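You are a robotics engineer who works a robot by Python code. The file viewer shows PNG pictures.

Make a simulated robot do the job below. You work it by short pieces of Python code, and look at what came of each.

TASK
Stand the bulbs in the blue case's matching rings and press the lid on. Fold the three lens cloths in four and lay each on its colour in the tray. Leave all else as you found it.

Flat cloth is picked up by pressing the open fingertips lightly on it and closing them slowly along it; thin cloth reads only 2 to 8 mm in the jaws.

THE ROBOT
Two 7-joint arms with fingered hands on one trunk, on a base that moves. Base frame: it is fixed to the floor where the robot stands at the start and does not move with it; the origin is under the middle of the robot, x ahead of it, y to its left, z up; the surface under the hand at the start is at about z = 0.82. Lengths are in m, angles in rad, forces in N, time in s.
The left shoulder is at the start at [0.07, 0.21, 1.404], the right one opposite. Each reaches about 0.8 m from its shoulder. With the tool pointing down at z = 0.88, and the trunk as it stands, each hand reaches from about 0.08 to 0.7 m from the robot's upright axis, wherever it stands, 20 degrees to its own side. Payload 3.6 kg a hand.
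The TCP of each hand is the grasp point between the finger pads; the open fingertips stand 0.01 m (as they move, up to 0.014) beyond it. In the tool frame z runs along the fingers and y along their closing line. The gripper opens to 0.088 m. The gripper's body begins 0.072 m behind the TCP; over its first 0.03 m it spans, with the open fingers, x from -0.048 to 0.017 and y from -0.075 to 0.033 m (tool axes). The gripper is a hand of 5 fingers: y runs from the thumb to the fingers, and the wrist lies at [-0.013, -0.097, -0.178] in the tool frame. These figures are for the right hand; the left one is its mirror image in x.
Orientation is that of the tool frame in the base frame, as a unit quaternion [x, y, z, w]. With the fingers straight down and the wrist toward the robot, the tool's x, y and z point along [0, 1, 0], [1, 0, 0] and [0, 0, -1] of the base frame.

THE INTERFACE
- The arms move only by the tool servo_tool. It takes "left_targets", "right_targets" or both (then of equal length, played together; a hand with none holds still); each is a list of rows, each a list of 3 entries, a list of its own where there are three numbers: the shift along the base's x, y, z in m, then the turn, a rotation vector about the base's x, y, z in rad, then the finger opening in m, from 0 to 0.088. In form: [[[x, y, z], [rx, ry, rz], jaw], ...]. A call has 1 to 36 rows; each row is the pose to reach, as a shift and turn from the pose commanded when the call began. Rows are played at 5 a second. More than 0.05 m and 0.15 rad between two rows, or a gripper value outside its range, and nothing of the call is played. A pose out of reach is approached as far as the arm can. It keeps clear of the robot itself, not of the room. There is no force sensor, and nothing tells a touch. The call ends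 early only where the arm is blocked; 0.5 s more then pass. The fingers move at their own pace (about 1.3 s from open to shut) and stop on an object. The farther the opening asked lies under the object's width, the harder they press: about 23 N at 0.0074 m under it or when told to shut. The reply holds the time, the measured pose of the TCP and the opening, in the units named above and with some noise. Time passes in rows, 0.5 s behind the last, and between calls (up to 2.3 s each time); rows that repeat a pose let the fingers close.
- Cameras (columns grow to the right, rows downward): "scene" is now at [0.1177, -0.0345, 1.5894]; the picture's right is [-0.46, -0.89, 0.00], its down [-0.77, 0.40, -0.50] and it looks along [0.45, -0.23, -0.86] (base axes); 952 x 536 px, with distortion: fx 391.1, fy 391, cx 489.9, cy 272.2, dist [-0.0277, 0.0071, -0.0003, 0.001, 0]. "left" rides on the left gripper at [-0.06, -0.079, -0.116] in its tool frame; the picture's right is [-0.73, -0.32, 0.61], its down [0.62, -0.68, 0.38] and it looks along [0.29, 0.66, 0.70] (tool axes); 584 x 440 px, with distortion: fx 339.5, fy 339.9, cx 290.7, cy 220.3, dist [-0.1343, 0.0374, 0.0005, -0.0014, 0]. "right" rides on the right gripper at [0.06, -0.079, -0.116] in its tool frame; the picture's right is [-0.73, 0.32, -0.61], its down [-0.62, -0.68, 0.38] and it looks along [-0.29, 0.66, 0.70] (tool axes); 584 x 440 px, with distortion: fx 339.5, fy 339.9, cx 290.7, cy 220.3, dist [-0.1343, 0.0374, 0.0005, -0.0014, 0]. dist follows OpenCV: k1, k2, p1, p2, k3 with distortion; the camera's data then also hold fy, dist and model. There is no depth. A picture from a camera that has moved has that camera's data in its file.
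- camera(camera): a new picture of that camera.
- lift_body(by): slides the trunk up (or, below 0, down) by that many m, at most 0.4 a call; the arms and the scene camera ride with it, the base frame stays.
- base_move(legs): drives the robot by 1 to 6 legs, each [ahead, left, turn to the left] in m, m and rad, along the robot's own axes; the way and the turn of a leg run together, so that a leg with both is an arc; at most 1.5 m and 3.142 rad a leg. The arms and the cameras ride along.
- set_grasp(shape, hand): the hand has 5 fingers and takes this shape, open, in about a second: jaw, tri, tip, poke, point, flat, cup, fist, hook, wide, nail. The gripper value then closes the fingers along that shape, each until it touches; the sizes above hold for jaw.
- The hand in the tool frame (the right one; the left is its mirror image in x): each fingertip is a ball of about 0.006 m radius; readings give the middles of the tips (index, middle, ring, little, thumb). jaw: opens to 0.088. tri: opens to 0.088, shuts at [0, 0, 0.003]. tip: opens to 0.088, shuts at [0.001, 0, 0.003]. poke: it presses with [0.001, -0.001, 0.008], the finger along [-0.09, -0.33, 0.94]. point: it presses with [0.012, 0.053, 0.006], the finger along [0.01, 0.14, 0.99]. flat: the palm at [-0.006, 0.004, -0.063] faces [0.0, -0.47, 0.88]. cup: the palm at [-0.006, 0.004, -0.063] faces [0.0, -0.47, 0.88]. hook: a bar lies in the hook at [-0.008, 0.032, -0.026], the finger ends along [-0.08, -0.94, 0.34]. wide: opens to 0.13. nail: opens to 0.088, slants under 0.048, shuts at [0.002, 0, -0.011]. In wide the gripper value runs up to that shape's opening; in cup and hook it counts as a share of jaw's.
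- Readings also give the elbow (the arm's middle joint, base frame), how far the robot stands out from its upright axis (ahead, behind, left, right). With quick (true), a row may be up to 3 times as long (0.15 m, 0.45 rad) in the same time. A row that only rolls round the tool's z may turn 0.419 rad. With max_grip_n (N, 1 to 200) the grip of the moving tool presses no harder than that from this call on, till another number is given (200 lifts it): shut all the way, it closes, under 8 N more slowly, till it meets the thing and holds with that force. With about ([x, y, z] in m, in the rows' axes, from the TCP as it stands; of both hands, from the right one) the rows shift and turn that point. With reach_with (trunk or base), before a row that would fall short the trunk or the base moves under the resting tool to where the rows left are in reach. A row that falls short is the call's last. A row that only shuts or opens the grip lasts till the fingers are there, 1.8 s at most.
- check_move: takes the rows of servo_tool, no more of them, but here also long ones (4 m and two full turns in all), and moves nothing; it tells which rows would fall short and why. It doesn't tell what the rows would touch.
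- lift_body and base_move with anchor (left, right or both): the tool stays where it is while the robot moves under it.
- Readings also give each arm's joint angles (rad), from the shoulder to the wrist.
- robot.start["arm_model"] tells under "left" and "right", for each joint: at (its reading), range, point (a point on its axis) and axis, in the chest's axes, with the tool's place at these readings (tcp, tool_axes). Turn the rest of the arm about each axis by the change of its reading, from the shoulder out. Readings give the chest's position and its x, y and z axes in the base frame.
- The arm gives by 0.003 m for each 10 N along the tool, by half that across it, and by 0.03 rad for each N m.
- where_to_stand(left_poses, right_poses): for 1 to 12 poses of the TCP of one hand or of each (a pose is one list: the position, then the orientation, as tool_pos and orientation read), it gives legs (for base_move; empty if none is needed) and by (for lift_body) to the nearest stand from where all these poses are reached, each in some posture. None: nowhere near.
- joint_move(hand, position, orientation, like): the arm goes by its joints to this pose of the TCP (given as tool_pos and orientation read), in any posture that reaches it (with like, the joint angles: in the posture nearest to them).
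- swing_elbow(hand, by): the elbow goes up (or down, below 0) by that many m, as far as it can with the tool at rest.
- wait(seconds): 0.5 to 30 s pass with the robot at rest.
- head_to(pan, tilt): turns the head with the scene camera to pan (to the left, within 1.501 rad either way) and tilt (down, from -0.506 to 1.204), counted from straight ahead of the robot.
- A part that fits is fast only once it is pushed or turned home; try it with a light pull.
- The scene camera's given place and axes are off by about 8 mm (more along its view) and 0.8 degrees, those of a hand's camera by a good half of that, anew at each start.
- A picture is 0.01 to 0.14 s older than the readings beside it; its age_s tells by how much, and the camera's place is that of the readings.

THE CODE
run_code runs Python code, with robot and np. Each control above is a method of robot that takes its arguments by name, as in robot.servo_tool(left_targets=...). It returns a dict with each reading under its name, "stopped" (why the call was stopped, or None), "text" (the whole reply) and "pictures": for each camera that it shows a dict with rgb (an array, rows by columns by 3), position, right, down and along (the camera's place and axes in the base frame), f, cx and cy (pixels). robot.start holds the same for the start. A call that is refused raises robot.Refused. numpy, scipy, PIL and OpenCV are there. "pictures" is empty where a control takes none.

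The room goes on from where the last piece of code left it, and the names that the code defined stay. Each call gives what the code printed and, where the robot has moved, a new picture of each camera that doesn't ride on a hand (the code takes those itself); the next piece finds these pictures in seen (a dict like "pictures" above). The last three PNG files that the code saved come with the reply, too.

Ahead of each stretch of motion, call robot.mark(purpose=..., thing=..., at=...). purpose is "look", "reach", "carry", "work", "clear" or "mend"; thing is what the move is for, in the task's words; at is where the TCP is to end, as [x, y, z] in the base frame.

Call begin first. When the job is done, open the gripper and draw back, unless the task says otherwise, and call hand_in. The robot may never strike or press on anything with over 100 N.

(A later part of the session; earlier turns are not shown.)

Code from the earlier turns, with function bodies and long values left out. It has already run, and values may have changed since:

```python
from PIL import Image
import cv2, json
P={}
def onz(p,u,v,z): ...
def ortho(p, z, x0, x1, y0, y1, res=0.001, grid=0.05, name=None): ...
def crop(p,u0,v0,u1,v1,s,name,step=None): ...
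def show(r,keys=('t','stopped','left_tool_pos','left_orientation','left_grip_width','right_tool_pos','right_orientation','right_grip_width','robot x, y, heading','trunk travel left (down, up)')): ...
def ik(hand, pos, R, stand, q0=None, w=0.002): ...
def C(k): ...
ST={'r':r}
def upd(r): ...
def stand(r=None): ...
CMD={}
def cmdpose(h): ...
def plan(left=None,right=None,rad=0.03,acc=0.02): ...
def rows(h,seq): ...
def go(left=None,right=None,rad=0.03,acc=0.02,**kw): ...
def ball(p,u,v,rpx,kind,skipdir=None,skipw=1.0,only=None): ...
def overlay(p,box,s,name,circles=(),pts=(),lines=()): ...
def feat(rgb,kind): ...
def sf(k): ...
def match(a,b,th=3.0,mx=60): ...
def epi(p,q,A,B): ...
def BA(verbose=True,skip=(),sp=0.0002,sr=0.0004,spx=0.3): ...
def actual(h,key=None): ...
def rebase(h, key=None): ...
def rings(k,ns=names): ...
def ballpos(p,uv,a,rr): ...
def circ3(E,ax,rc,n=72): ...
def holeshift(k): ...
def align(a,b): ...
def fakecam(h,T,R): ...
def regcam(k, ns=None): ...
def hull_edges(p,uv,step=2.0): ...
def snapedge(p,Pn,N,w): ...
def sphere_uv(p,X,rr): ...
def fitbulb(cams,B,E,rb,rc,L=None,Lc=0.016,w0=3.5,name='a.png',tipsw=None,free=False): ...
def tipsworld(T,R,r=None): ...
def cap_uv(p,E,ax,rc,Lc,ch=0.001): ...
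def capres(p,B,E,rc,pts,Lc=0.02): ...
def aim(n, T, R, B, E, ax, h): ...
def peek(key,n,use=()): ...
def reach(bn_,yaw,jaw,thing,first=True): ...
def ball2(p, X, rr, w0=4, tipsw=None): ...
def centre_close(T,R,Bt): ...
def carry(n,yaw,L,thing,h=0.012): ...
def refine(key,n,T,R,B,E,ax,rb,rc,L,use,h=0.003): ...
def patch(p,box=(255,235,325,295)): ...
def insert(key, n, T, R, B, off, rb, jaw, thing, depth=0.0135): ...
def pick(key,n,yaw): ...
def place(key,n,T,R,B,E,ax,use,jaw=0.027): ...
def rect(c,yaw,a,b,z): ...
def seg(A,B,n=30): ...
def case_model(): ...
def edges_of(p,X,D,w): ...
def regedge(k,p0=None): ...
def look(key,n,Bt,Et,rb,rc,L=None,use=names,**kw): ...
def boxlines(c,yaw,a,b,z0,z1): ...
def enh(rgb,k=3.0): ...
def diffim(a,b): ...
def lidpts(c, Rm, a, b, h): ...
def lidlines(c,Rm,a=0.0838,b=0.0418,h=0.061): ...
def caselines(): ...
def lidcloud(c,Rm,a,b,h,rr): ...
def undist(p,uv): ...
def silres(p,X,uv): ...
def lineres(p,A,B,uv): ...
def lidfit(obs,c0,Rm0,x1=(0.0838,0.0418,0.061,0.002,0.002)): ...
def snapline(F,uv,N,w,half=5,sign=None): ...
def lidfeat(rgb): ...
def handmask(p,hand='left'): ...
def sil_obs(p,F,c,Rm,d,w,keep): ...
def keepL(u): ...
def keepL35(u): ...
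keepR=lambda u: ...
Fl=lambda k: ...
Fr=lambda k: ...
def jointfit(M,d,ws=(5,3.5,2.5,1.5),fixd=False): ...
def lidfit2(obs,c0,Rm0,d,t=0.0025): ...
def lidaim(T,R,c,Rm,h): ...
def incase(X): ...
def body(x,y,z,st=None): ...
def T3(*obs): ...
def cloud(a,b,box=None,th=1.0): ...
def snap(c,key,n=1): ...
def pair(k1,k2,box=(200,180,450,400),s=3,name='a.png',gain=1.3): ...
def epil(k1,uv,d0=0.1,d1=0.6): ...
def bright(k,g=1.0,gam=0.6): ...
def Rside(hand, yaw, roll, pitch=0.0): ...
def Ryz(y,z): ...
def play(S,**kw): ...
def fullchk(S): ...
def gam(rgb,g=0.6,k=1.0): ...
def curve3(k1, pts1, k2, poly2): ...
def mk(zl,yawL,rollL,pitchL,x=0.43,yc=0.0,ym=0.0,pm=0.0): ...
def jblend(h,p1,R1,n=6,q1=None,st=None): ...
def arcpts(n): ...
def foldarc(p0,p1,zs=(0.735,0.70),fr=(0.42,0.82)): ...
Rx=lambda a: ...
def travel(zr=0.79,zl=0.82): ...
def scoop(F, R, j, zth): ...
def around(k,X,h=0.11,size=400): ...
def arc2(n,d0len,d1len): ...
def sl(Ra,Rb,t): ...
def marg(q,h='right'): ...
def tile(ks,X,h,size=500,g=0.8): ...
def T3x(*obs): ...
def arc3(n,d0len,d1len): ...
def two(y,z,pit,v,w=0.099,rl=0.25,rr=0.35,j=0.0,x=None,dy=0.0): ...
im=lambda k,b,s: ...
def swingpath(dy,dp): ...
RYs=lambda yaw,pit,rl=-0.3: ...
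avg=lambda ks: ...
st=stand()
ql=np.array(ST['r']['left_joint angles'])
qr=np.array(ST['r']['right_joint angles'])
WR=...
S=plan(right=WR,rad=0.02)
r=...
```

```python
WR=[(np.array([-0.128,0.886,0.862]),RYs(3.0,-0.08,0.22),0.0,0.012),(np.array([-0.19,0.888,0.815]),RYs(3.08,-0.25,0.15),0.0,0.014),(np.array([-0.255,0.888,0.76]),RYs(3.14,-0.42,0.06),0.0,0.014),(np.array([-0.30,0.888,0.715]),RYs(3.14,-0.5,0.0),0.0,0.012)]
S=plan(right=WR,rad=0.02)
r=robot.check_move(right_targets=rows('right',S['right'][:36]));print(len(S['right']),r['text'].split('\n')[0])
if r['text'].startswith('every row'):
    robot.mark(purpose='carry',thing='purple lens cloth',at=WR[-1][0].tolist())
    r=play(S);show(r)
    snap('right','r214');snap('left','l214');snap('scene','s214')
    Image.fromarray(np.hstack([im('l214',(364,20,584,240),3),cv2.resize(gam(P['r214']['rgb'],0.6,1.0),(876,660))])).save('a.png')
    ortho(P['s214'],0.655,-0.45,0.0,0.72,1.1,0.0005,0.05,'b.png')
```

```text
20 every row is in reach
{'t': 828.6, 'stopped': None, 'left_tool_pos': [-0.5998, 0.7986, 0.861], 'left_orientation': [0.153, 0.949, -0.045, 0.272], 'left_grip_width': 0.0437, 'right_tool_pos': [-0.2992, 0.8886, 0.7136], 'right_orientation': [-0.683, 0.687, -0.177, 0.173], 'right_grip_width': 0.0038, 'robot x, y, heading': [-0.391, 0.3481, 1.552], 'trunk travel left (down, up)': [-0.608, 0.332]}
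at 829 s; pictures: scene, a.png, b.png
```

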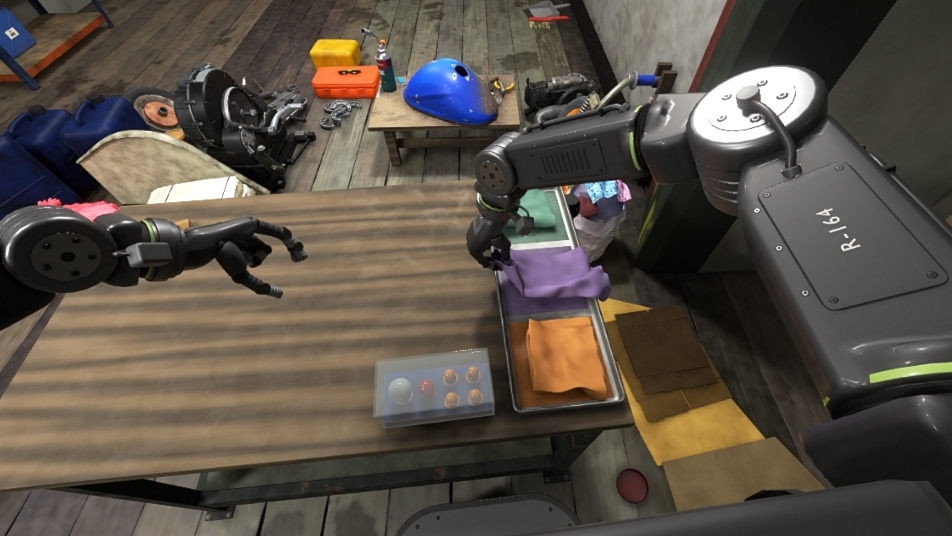

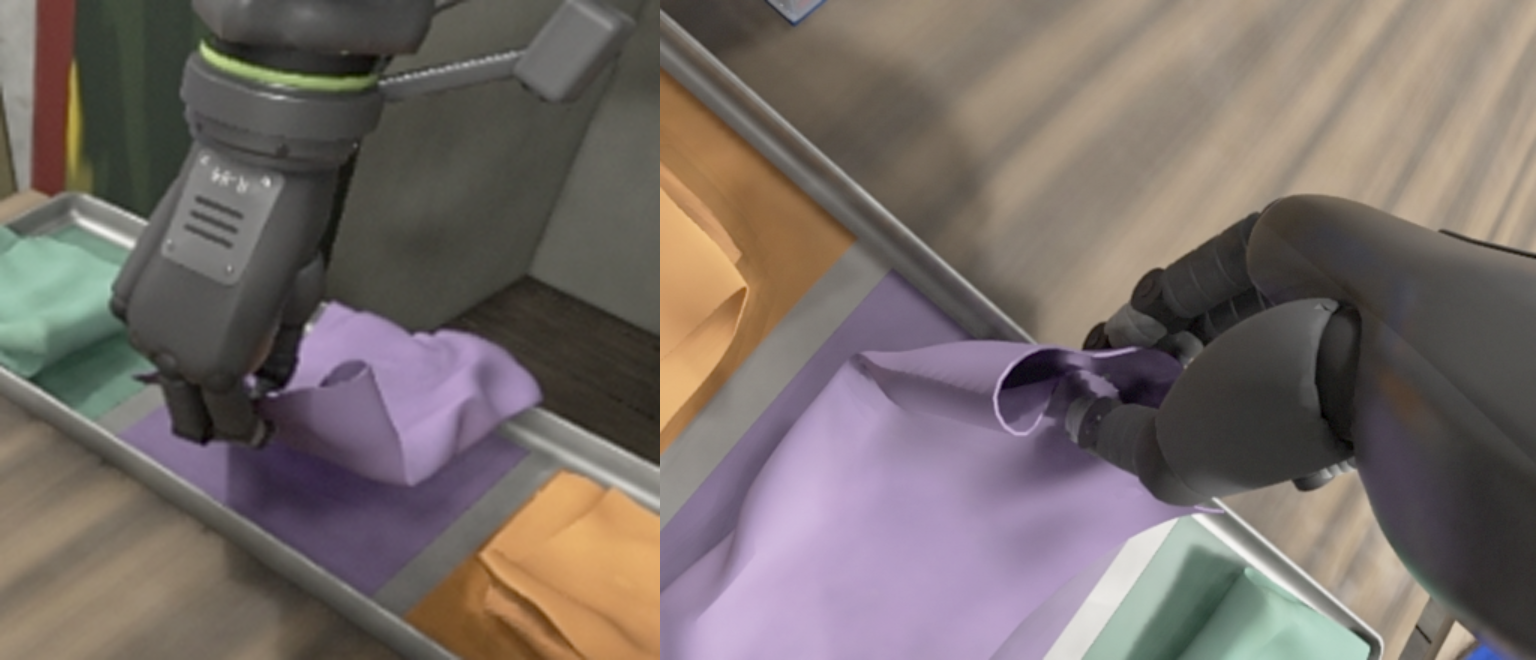

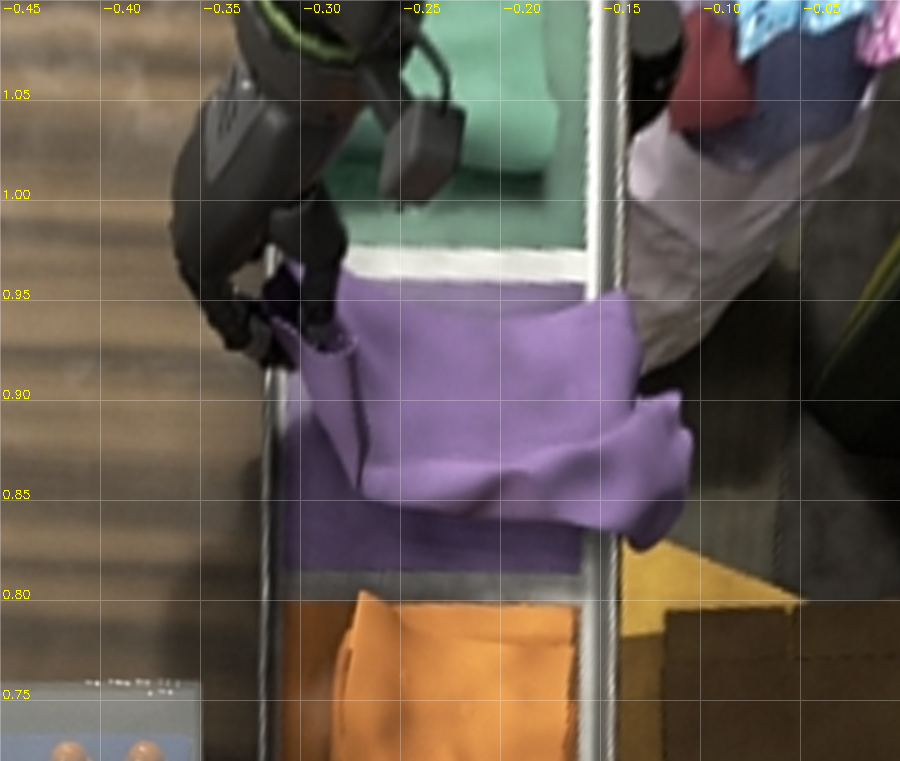

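```python
WR=[(np.array([-0.335,0.889,0.69]),RYs(3.05,-0.62,-0.03),0.0,0.01)]
S=plan(right=WR,rad=0.02)
r=robot.check_move(right_targets=rows('right',S['right'][:36]));print(len(S['right']),r['text'].split('\n')[0])
if r['text'].startswith('every row'):
    r=play(S);show(r)
    snap('right','r215');snap('left','l215');snap('scene','s215')
    Image.fromarray(np.hstack([im('l215',(344,40,564,260),3),cv2.resize(gam(P['r215']['rgb'],0.6,1.0),(876,660))])).save('a.png')
    ortho(P['s215'],0.655,-0.45,0.0,0.72,1.1,0.0005,0.05,'b.png')
```

```text
6 every row is in reach
{'t': 830.5, 'stopped': None, 'left_tool_pos': [-0.6, 0.7987, 0.8611], 'left_orientation': [0.153, 0.949, -0.045, 0.272], 'left_grip_width': 0.0437, 'right_tool_pos': [-0.3349, 0.8887, 0.6902], 'right_orientation': [-0.64, 0.705, -0.216, 0.215], 'right_grip_width': 0.0038, 'robot x, y, heading': [-0.391, 0.3481, 1.552], 'trunk travel left (down, up)': [-0.608, 0.332]}
at 831 s; pictures: scene, a.png, b.png
```

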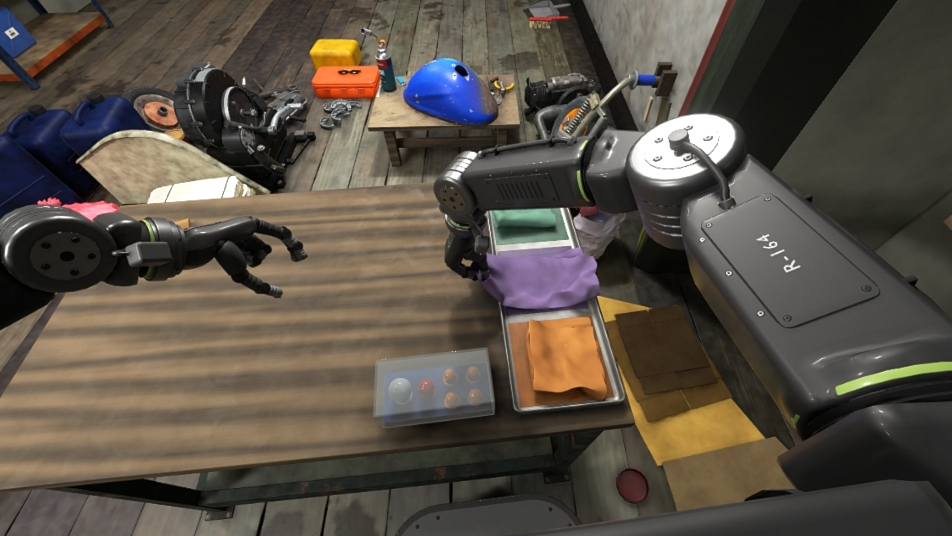

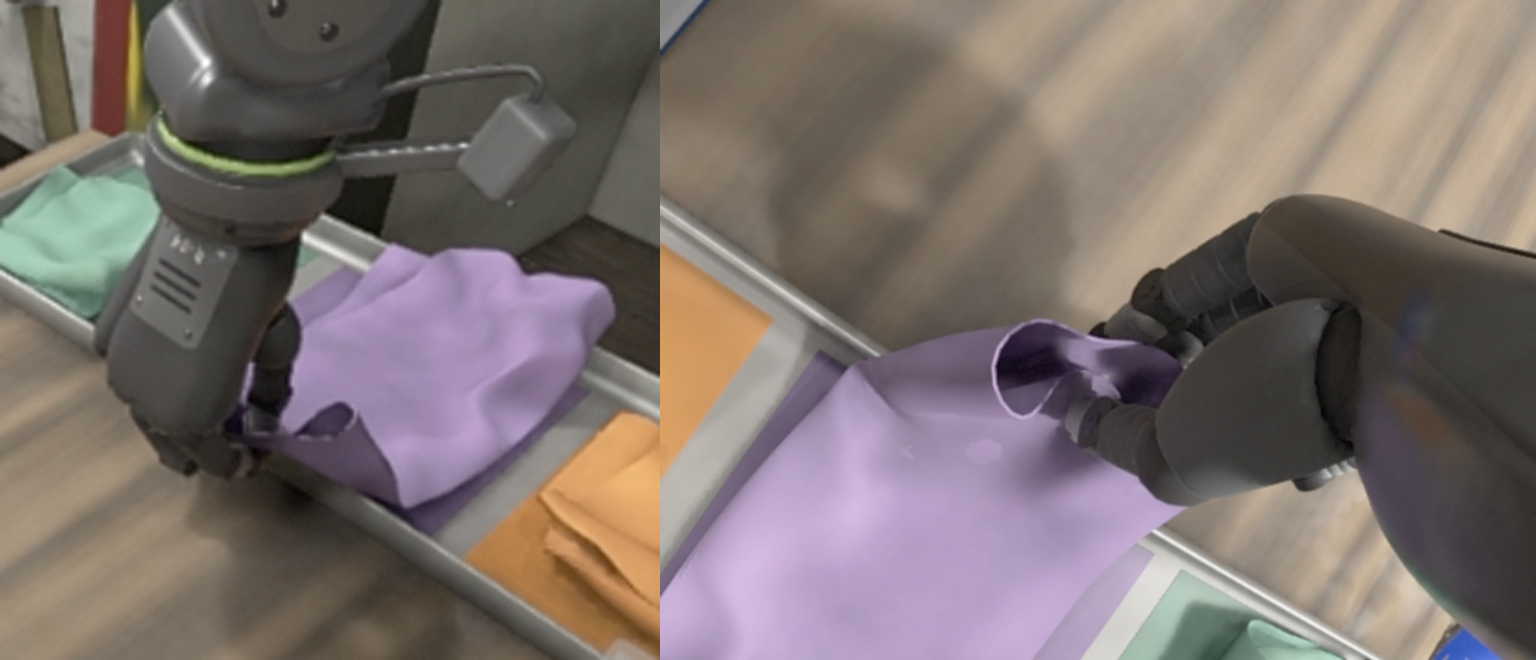

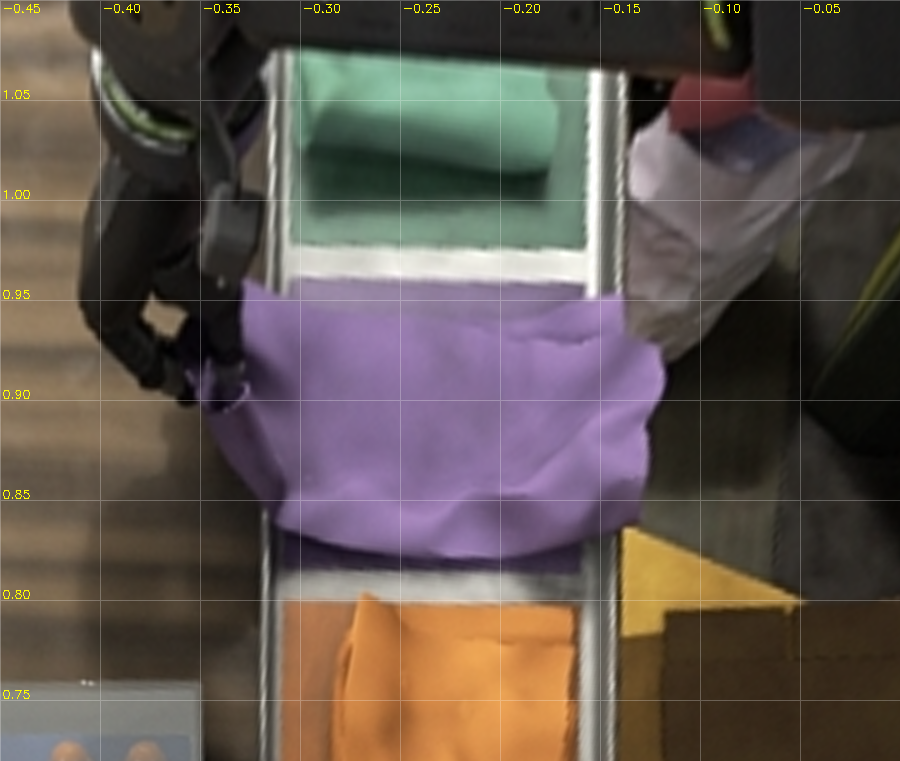

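```python
p,R=cmdpose('right')
robot.mark(purpose='clear',thing='purple lens cloth',at=[-0.39,0.92,0.72])
play({'right':[(p+[0,0,-0.002],R,0.012),(p+[-0.001,0,-0.004],R,0.024),(p+[-0.002,0,-0.004],R,0.032)]})
r=go(right=[(p+[-0.04,0.004,-0.002],R,0.036,0.008),(np.array([-0.385,0.915,0.705]),RYs(2.95,-0.5,0.0),0.04,0.012)],rad=0.01);show(r)
snap('right','r216');snap('left','l216');snap('scene','s216')
Image.fromarray(np.hstack([im('l216',(344,40,564,260),3),cv2.resize(gam(P['r216']['rgb'],0.6,1.0),(876,660))])).save('a.png')
ortho(P['s216'],0.66,-0.45,0.0,0.72,1.1,0.0005,0.05,'b.png');
```

```text
{'t': 834.9, 'stopped': None, 'left_tool_pos': [-0.6, 0.7987, 0.8611], 'left_orientation': [0.153, 0.949, -0.045, 0.272], 'left_grip_width': 0.0437, 'right_tool_pos': [-0.3848, 0.9163, 0.704], 'right_orientation': [-0.617, 0.747, -0.193, 0.157], 'right_grip_width': 0.039, 'robot x, y, heading': [-0.391, 0.3481, 1.552], 'trunk travel left (down, up)': [-0.608, 0.332]}
at 835 s; pictures: scene, a.png, b.png
```

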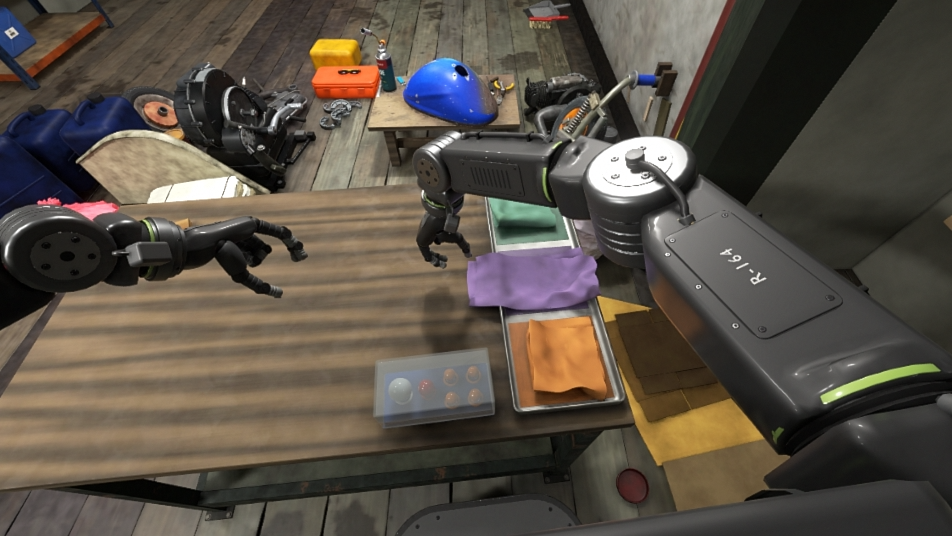

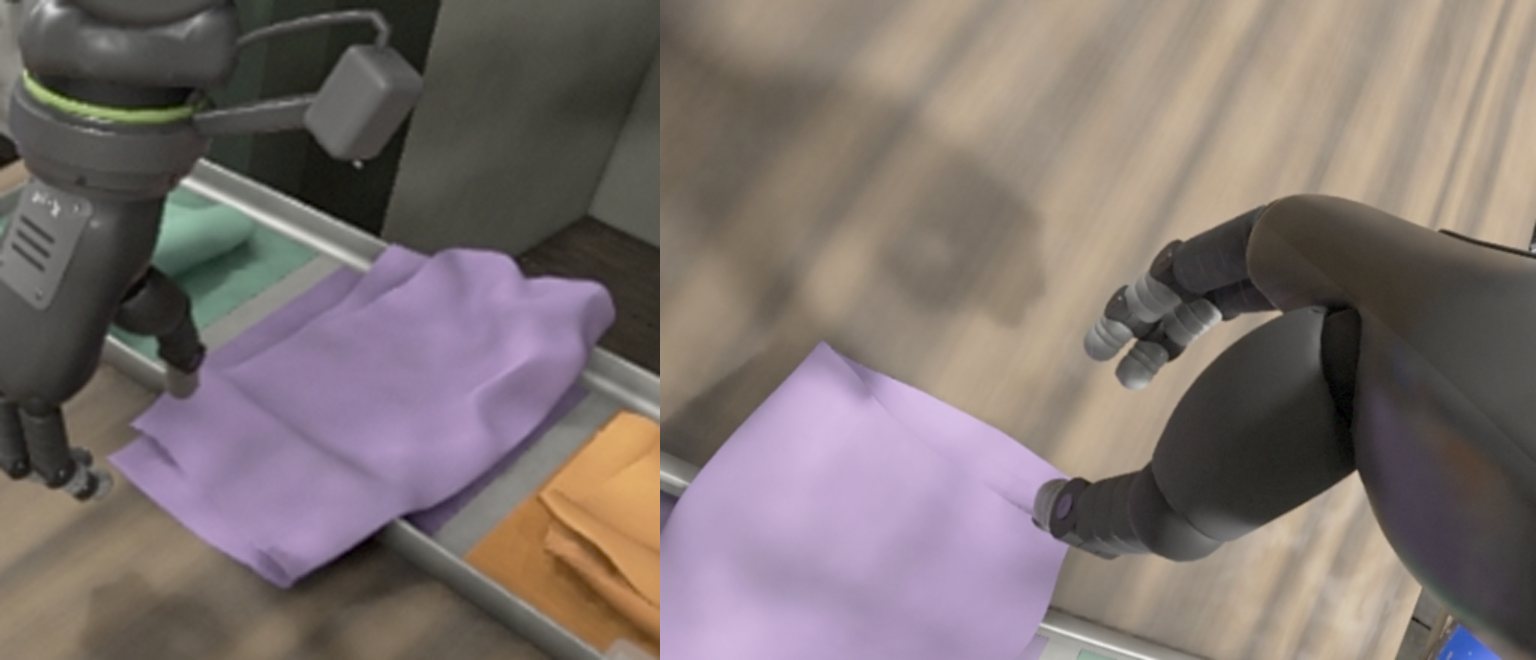

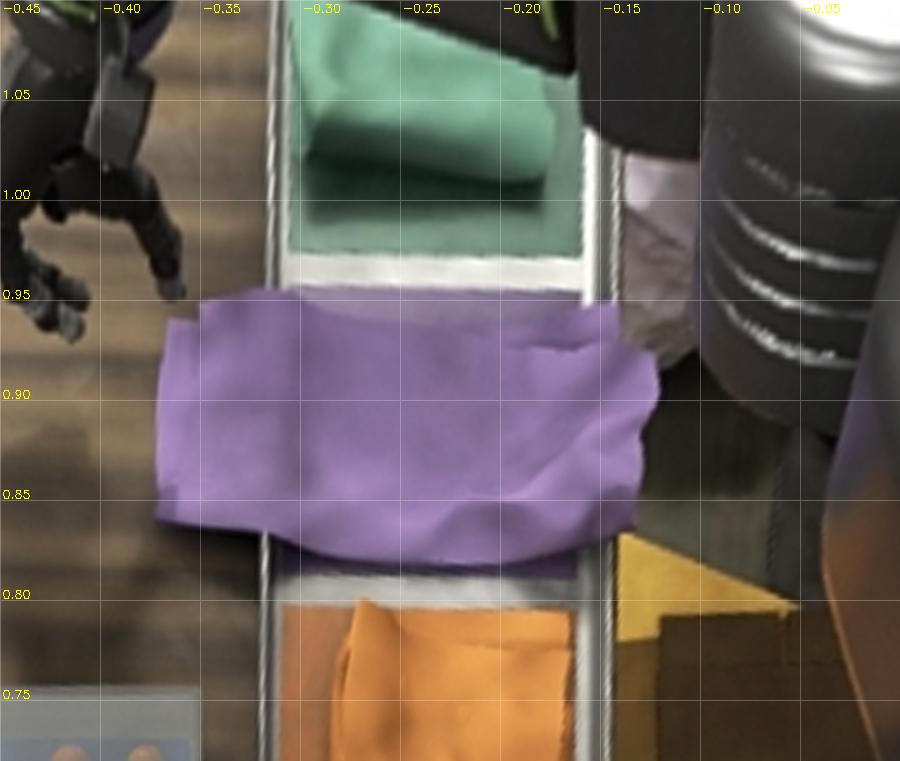

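```python
crop(gam(P['l216']['rgb'],0.8,1.0),370,160,490,250,9,'a.png')
crop(gam(P['s216']['rgb'],0.8,1.0),455,240,525,320,11,'b.png')
print('crease',T3(('l216',439.7,235),('r216',110,228)),T3(('l216',439.7,235),('r216',110,228),('s216',470,305)))
for uv in ((380.7,193.3),(388,181.7),(410,215)):
    print(uv,[onz(C('l216'),*uv,z).tolist() for z in (0.648,0.66,0.67)])
curve3('l216',[(410,215),(425,226),(395,204)],'r216',[(110,228),(130,241),(180,266),(230,292),(265,317)]);
```

```text
crease (array([-0.3685,  0.8393,  0.6543]), np.float64(2.5)) (array([-0.3679,  0.8399,  0.6551]), np.float64(2.8))
(380.7, 193.3) [[-0.36233609910638426, 0.9447749975067326, 0.648], [-0.37191523773404084, 0.9371195249698834, 0.66], [-0.37989785325708797, 0.9307399645225092, 0.67]]
(388, 181.7) [[-0.3368766576121938, 0.9536759327511469, 0.648], [-0.34733729855272366, 0.9457122761166036, 0.66], [-0.3560544993364986, 0.9390758955878175, 0.67]]
(410, 215) [[-0.3648964515483358, 0.889923391305229, 0.6480000000000001], [-0.37438694107503445, 0.884167089170153, 0.66], [-0.38229568234728334, 0.8793701707242564, 0.67]]
(410, 215) [-0.3652  0.8897  0.6484] [199. 276.] 0.1
(425, 226) [-0.3658  0.8644  0.648 ] [156. 254.] 0.2
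(395, 204) [-0.3627  0.9178  0.6466] [241. 300.] 0.1
at 835 s; pictures: a.png, b.png
```

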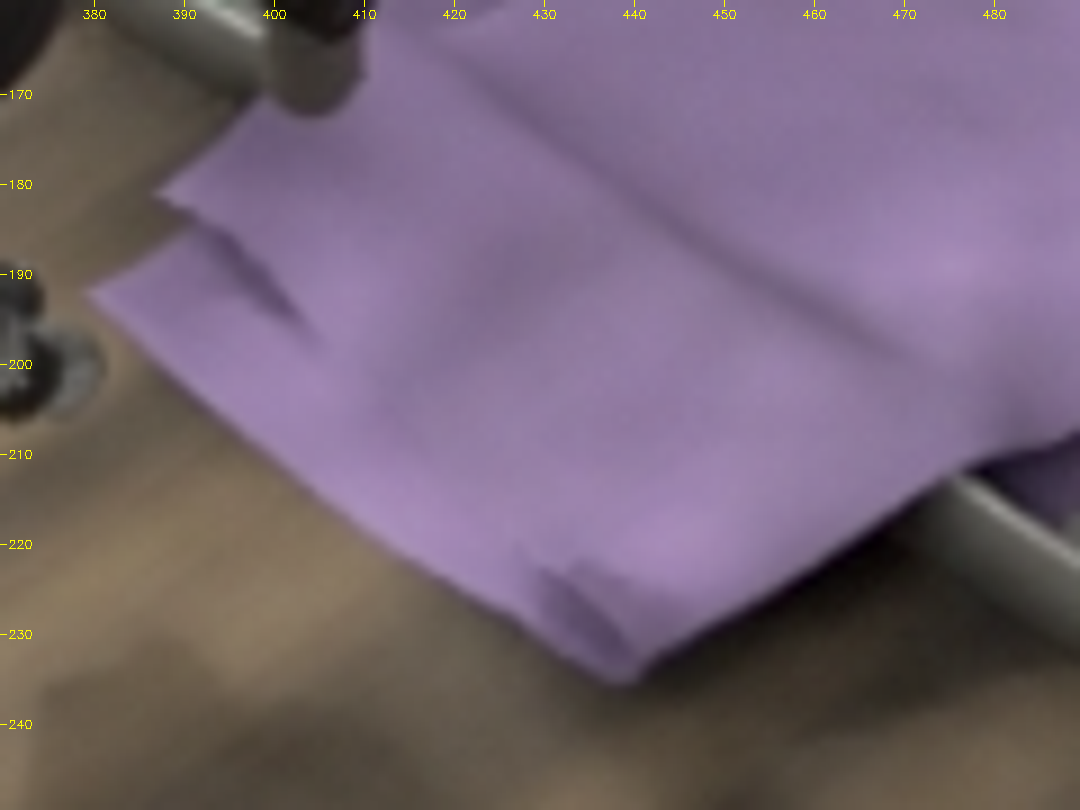

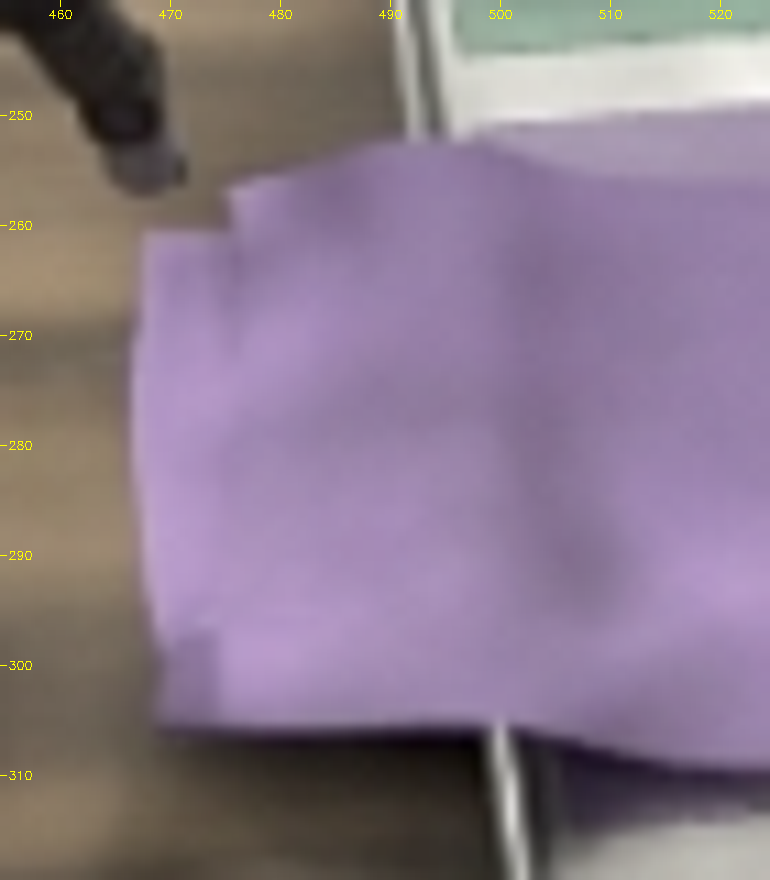

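```python
RK=Rside('left',0.45,0.25,0.55);jK=0.05
def thumb_tcp(T,R,j): return np.array(T)-R@np.array([0,-(j/2+0.0065),0.0025])
def fing_tcp(F,R,j): return np.array(F)-R@np.array([0,j/2+0.006,0.003])
t1=thumb_tcp((-0.364,0.818,0.668),RK,jK);t2=thumb_tcp((-0.353,0.848,0.6535),RK,jK)
for t in (t1,t2): print(np.round(t,3),'cam',np.round(t+RK@[-0.06,-0.079,-0.116],3),'wrist',np.round(t+RK@[0.013,-0.097,-0.178],3),'fing',np.round(t+RK@[-0.007,0.031,0.003],3),np.round(t+RK@[0.007,0.031,0.003],3))
pl_,Rl_=cmdpose('left');RW=RYs(2.95,-0.5,0.0)
S=plan(left=[(np.array([-0.44,0.81,0.75]),sl(Rl_,RK,0.75),jK,0.04),(t1,RK,jK,0.025)],right=[(np.array([-0.40,0.96,0.712]),RW,0.04,0.04),(np.array([-0.40,0.962,0.712]),RW,0.04,0.04)])
r=robot.check_move(left_targets=rows('left',S['left'][:36]),right_targets=rows('right',S['right'][:36]));print(len(S['left']),r['text'].split('\n')[0])
if r['text'].startswith('every row'):
    robot.mark(purpose='reach',thing='purple lens cloth',at=t2.tolist())
    r=play(S);show(r);print(r['left_elbow'],r['left_joint angles'])
    snap('right','r217');snap('left','l217');snap('scene','s217')
    Image.fromarray(np.hstack([gam(P['l217']['rgb'],0.7,1.0),gam(P['r217']['rgb'],0.7,1.0)])).save('a.png')
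    crop(gam(P['l217']['rgb'],0.7,1.0),180,180,420,400,4,'b.png')
```

```text
[-0.343  0.833  0.686] cam [-0.439  0.738  0.757] wrist [-0.518  0.791  0.781] fing [-0.316  0.842  0.701] [-0.322  0.855  0.698]
[-0.332  0.863  0.672] cam [-0.428  0.768  0.742] wrist [-0.507  0.821  0.766] fing [-0.305  0.872  0.686] [-0.311  0.885  0.683]
12 right hand would fall short: row 5, 6, 7, 8, 9, 10, 11, 12 (row 5: the arm is stretched; short by 0.008 m and 0.0 rad; the last pose is in reach with the trunk moved by -0.15 m; with reach_with the robot looks for a place from which the rows are in reach)
at 835 s; pictures: scene
```

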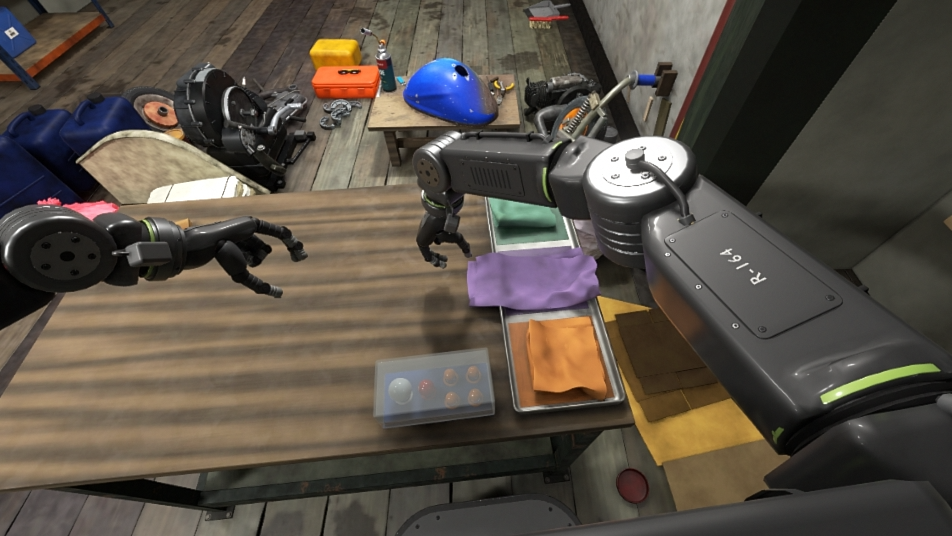

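```python
st=stand();ql=np.array(ST['r']['left_joint angles']);qr=np.array(ST['r']['right_joint angles'])
for cz in (1.02,0.99,0.96):
    s_=(st[0],st[1],st[2],cz);o=[]
    for p,R in ((t2,RK),((-0.39,0.848,0.73),Rside('left',0.2,-0.3,0.4)),((-0.19,0.848,0.68),Rside('left',0.1,-0.35,0.0))):
        q,e,el=ik('left',p,R,s_,ql);o.append((round(float(e),3),marg(q,'left'),np.round(el,2).tolist()))
    o.append('|')
    for p,R in (((-0.40,0.96,0.712),RW),((-0.345,0.925,0.67),RYs(2.95,-0.45,0.0)),((-0.39,0.925,0.73),RYs(2.95,-0.2,0.05)),((-0.19,0.925,0.68),RYs(2.95,0.2,0.05))):
        q,e,el=ik('right',p,R,s_,qr);o.append((round(float(e),3),marg(q),round(q[3],2)))
    print(cz,o)
```

```text
1.02 [(0.0, 0.8, [-0.7, 0.6, 0.78]), (0.0, 0.67, [-0.77, 0.61, 0.85]), (0.0, 0.37, [-0.56, 0.7, 0.89]), '|', (0.005, 0.11, np.float64(0.21)), (0.0, 0.31, np.float64(0.92)), (0.0, 0.36, np.float64(1.03)), (0.0, 0.3, np.float64(1.01))]
0.99 [(0.0, 0.84, [-0.71, 0.61, 0.77]), (0.0, 0.62, [-0.78, 0.62, 0.84]), (0.0, 0.38, [-0.56, 0.71, 0.88]), '|', (0.002, 0.07, np.float64(0.24)), (0.0, 0.29, np.float64(0.98)), (0.0, 0.34, np.float64(1.06)), (0.0, 0.3, np.float64(1.08))]
0.96 [(0.0, 0.84, [-0.72, 0.62, 0.75]), (0.0, 0.58, [-0.78, 0.63, 0.83]), (0.0, 0.39, [-0.56, 0.72, 0.88]), '|', (0.0, 0.04, np.float64(0.33)), (0.0, 0.27, np.float64(1.03)), (0.0, 0.31, np.float64(1.09)), (0.0, 0.29, np.float64(1.14))]
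at 835 s; pictures: none, as the robot has not moved
```

```python
for p,R in (((-0.345,0.925,0.67),RYs(2.95,-0.45,0.0)),((-0.39,0.925,0.73),RYs(2.95,-0.2,0.05)),((-0.19,0.925,0.68),RYs(2.95,0.2,0.05))):
    q,e,el=ik('right',p,R,st,qr);print(round(float(e),3),marg(q),round(q[3],2))
RW=RYs(2.8,-0.3,0.0);wW=np.array([-0.365,0.95,0.735])
S=plan(left=[(np.array([-0.45,0.81,0.76]),sl(Rl_,RK,0.75),jK,0.04),(t1,RK,jK,0.025)],right=[(wW+[-0.002,0,0],RW,0.04,0.04),(wW,RW,0.04,0.04)])
r=robot.check_move(left_targets=rows('left',S['left'][:36]),right_targets=rows('right',S['right'][:36]));print(len(S['left']),r['text'].split('\n')[0])
if r['text'].startswith('every row'):
    robot.mark(purpose='reach',thing='purple lens cloth',at=t2.tolist())
    r=play(S);show(r);print(r['left_elbow'],r['left_joint angles'])
    snap('right','r217');snap('left','l217');snap('scene','s217')
    Image.fromarray(np.hstack([gam(P['l217']['rgb'],0.7,1.0),gam(P['r217']['rgb'],0.7,1.0)])).save('a.png')
    crop(gam(P['l217']['rgb'],0.7,1.0),180,180,420,400,4,'b.png')
```

```text
0.0 0.33 0.76
0.0 0.38 0.93
0.0 0.29 0.83
12 every row is in reach
{'t': 837.8, 'stopped': None, 'left_tool_pos': [-0.3426, 0.833, 0.6858], 'left_orientation': [0.478, 0.828, 0.164, 0.245], 'left_grip_width': 0.0482, 'right_tool_pos': [-0.3644, 0.9497, 0.7337], 'right_orientation': [-0.571, 0.807, -0.122, 0.084], 'right_grip_width': 0.0392, 'robot x, y, heading': [-0.391, 0.3481, 1.552], 'trunk travel left (down, up)': [-0.608, 0.332]}
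[-0.7313, 0.6038, 0.8622] [0.663, 0.553, -1.223, 1.529, 1.836, -0.305, -0.82]
at 838 s; pictures: scene, a.png, b.png
```

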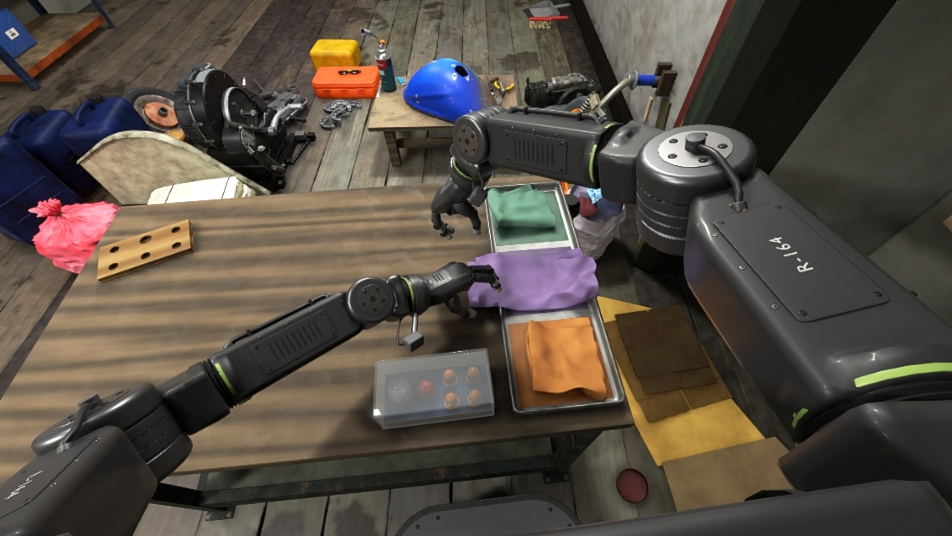

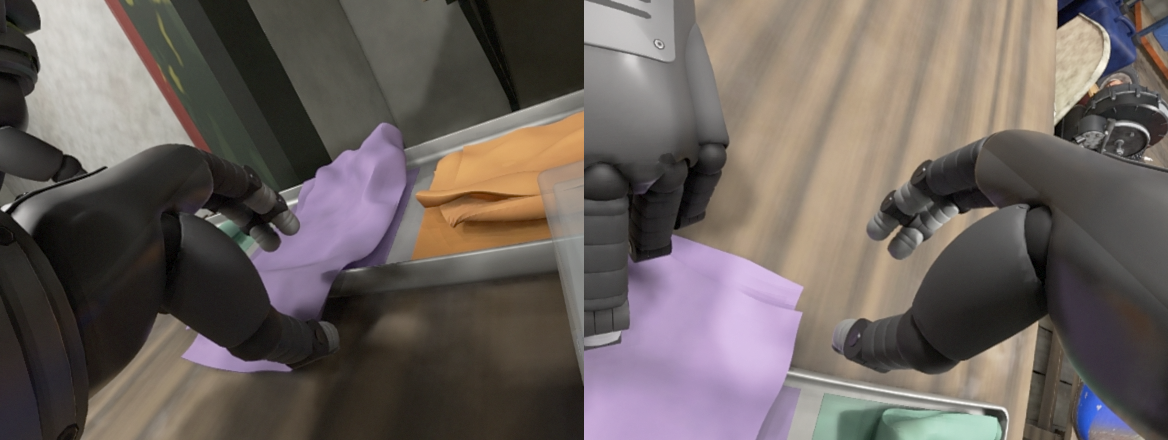

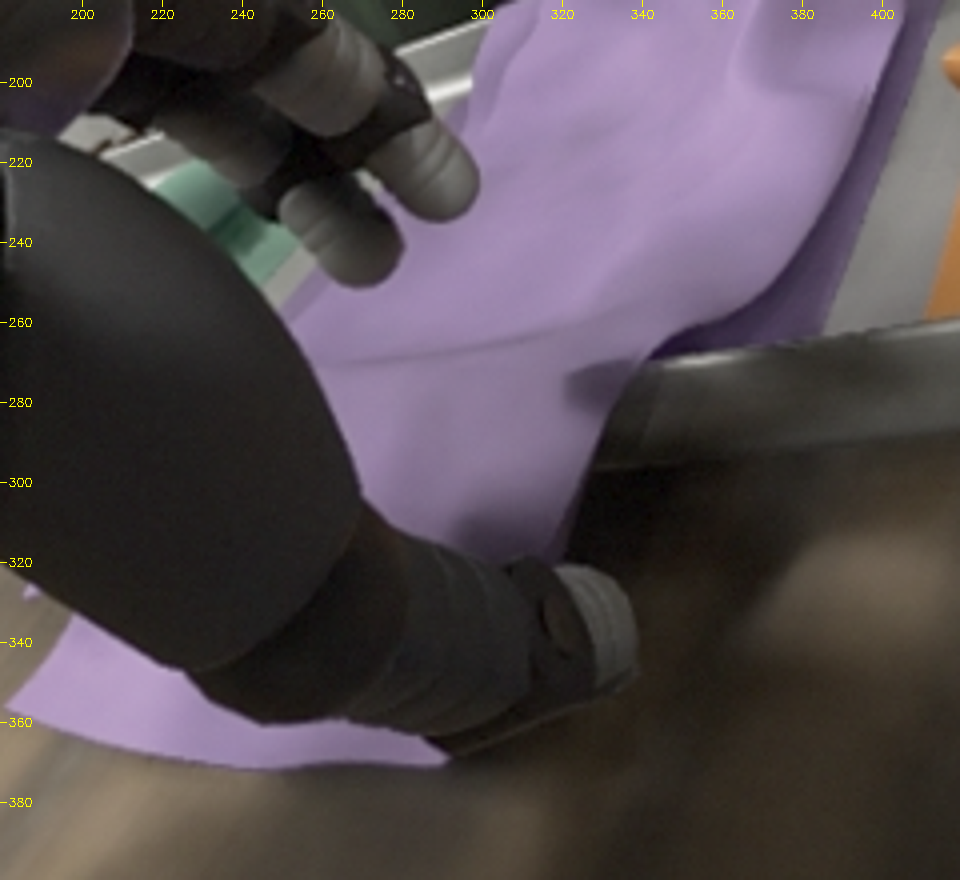

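```python
RK=Rside('left',0.8,0.35,0.5)
T0=np.array([-0.362,0.826,0.653])
t2=thumb_tcp(T0,RK,jK)
print(np.round(t2,3),'cam',np.round(t2+RK@[-0.06,-0.079,-0.116],3),'wrist',np.round(t2+RK@[0.013,-0.097,-0.178],3),'fing',np.round(t2+RK@[-0.007,0.031,0.003],3),np.round(t2+RK@[0.007,0.031,0.003],3))
fw=np.array([np.cos(0.8),np.sin(0.8),0])
r=go(left=[(t2+[0,-0.002,0.008],RK,jK,0.02),(t2,RK,jK,0.006)],rad=0.004)
rowsK=[(thumb_tcp(T0+fw*a+[0,0,dz],RK,j),RK,j) for a,dz,j in ((0.005,0,0.044),(0.011,0.0005,0.038),(0.017,0.001,0.032),(0.021,0.002,0.027))]
r=play({'left':rowsK},max_grip_n=14);print(r['left_tool_pos'],r['left_grip_width'])
snap('right','r218');snap('left','l218');snap('scene','s218')
Image.fromarray(np.hstack([im('l218',(200,180,420,400),3),im('s218',(440,250,550,360),6)])).save('a.png')
```

```text
[-0.348  0.849  0.669] cam [-0.41   0.735  0.75 ] wrist [-0.502  0.762  0.768] fing [-0.326  0.868  0.683] [-0.336  0.877  0.678]
[-0.3378, 0.8544, 0.6645] 0.0265
at 842 s; pictures: scene, a.png
```

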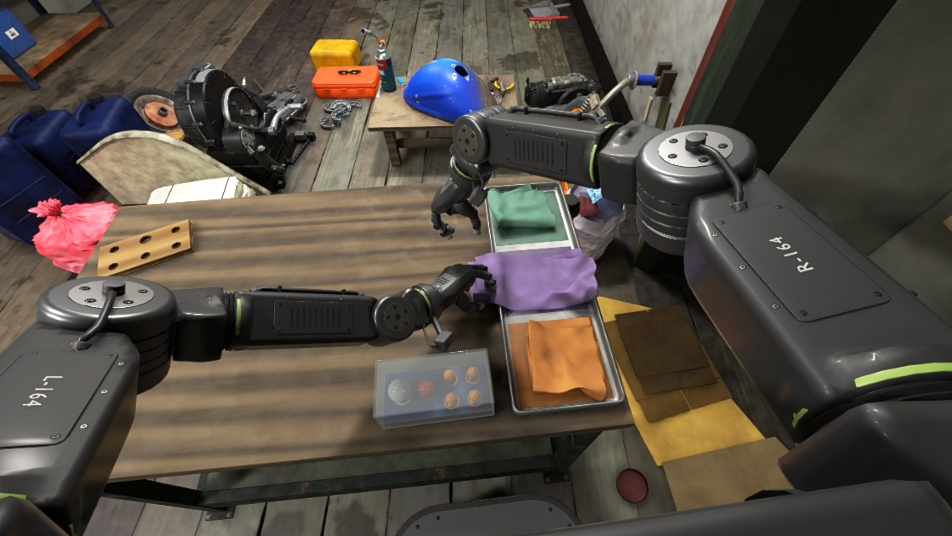

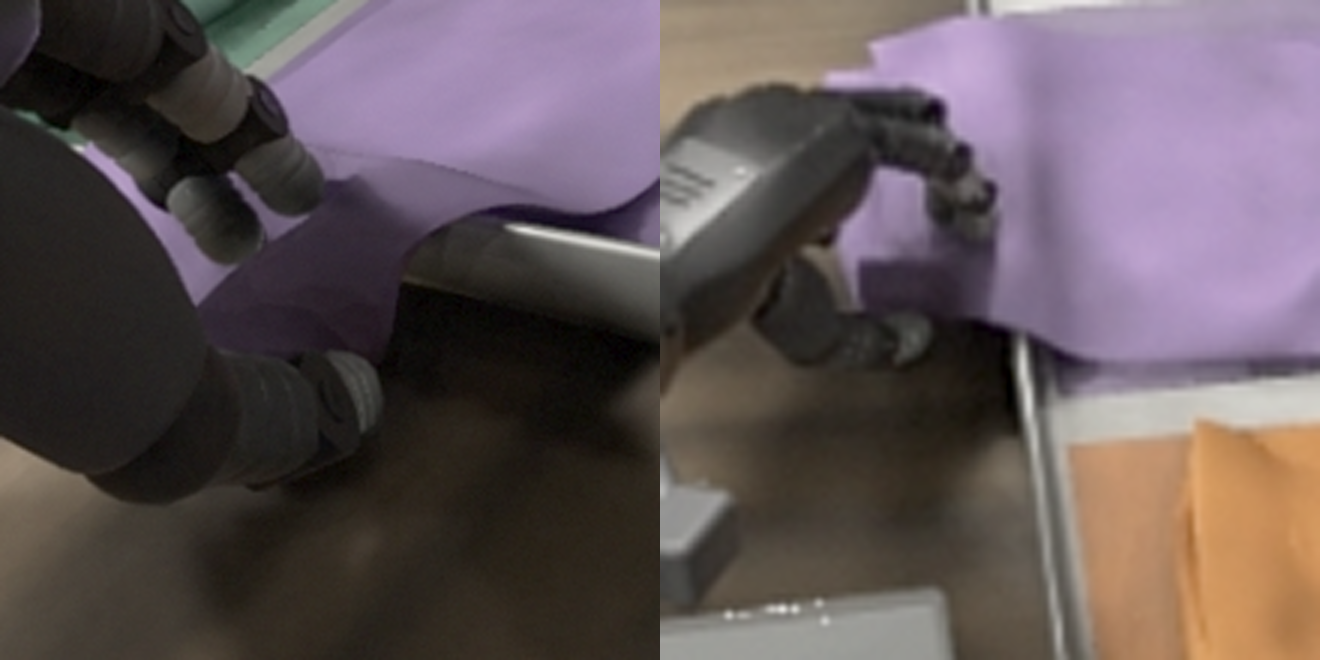

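```python
rowsK=[(thumb_tcp(T0+fw*a+[0,0,dz],RK,j),RK,j) for a,dz,j in ((0.023,0.001,0.021),(0.025,0.001,0.014),(0.027,0.002,0.007),(0.029,0.003,0.0),(0.029,0.003,0.0))]
r=play({'left':rowsK},max_grip_n=14);print(r['left_tool_pos'],r['left_grip_width'])
snap('right','r219');snap('left','l219');snap('scene','s219')
Image.fromarray(np.hstack([im('l219',(200,180,420,400),3),im('s219',(440,250,550,360),6)])).save('a.png')
```

```text
[-0.3394, 0.8504, 0.6602] 0.0095
at 844 s; pictures: scene, a.png
```

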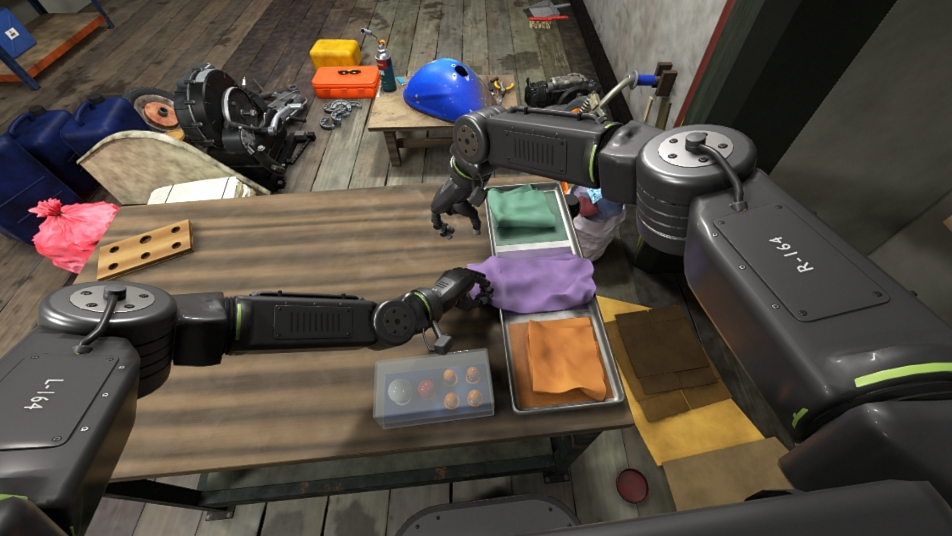

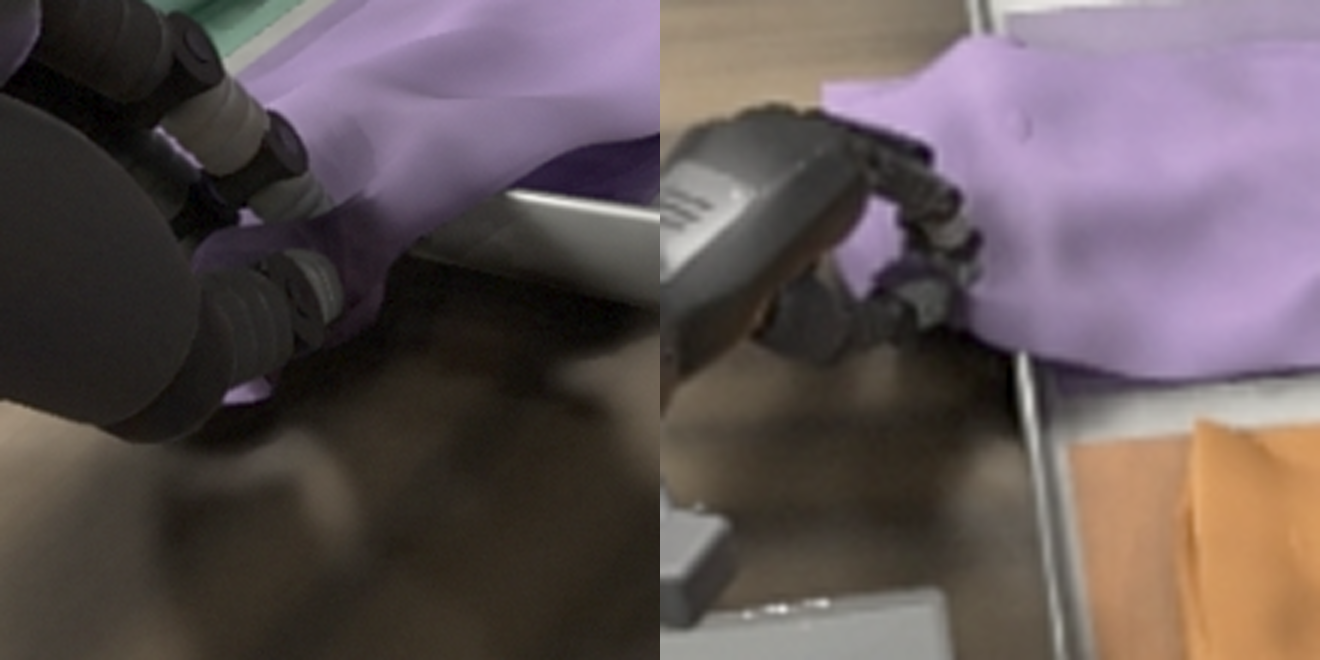

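```python
tK=np.array([-0.345,0.852,0.70]);RK2=Rside('left',0.6,0.0,0.45)
robot.mark(purpose='work',thing='purple lens cloth',at=tK.tolist())
r=go(left=[(cmdpose('left')[0]+[-0.001,0,0.015],RK,0.0,0.006),(tK,RK2,0.0,0.012)]);print(r['left_tool_pos'],r['left_grip_width'])
snap('right','r220');snap('left','l220');snap('scene','s220')
Image.fromarray(np.hstack([gam(P['l220']['rgb'],0.6,1.0),gam(P['r220']['rgb'],0.7,1.0)])).save('a.png')
crop(gam(P['s220']['rgb'],0.7,1.0),440,230,620,330,6,'b.png')
crop(gam(P['r220']['rgb'],0.7,1.0),0,200,260,440,4,'c.png')
```

```text
[-0.3438, 0.8518, 0.6994] 0.0071
at 847 s; pictures: scene, a.png, b.png, c.png
```

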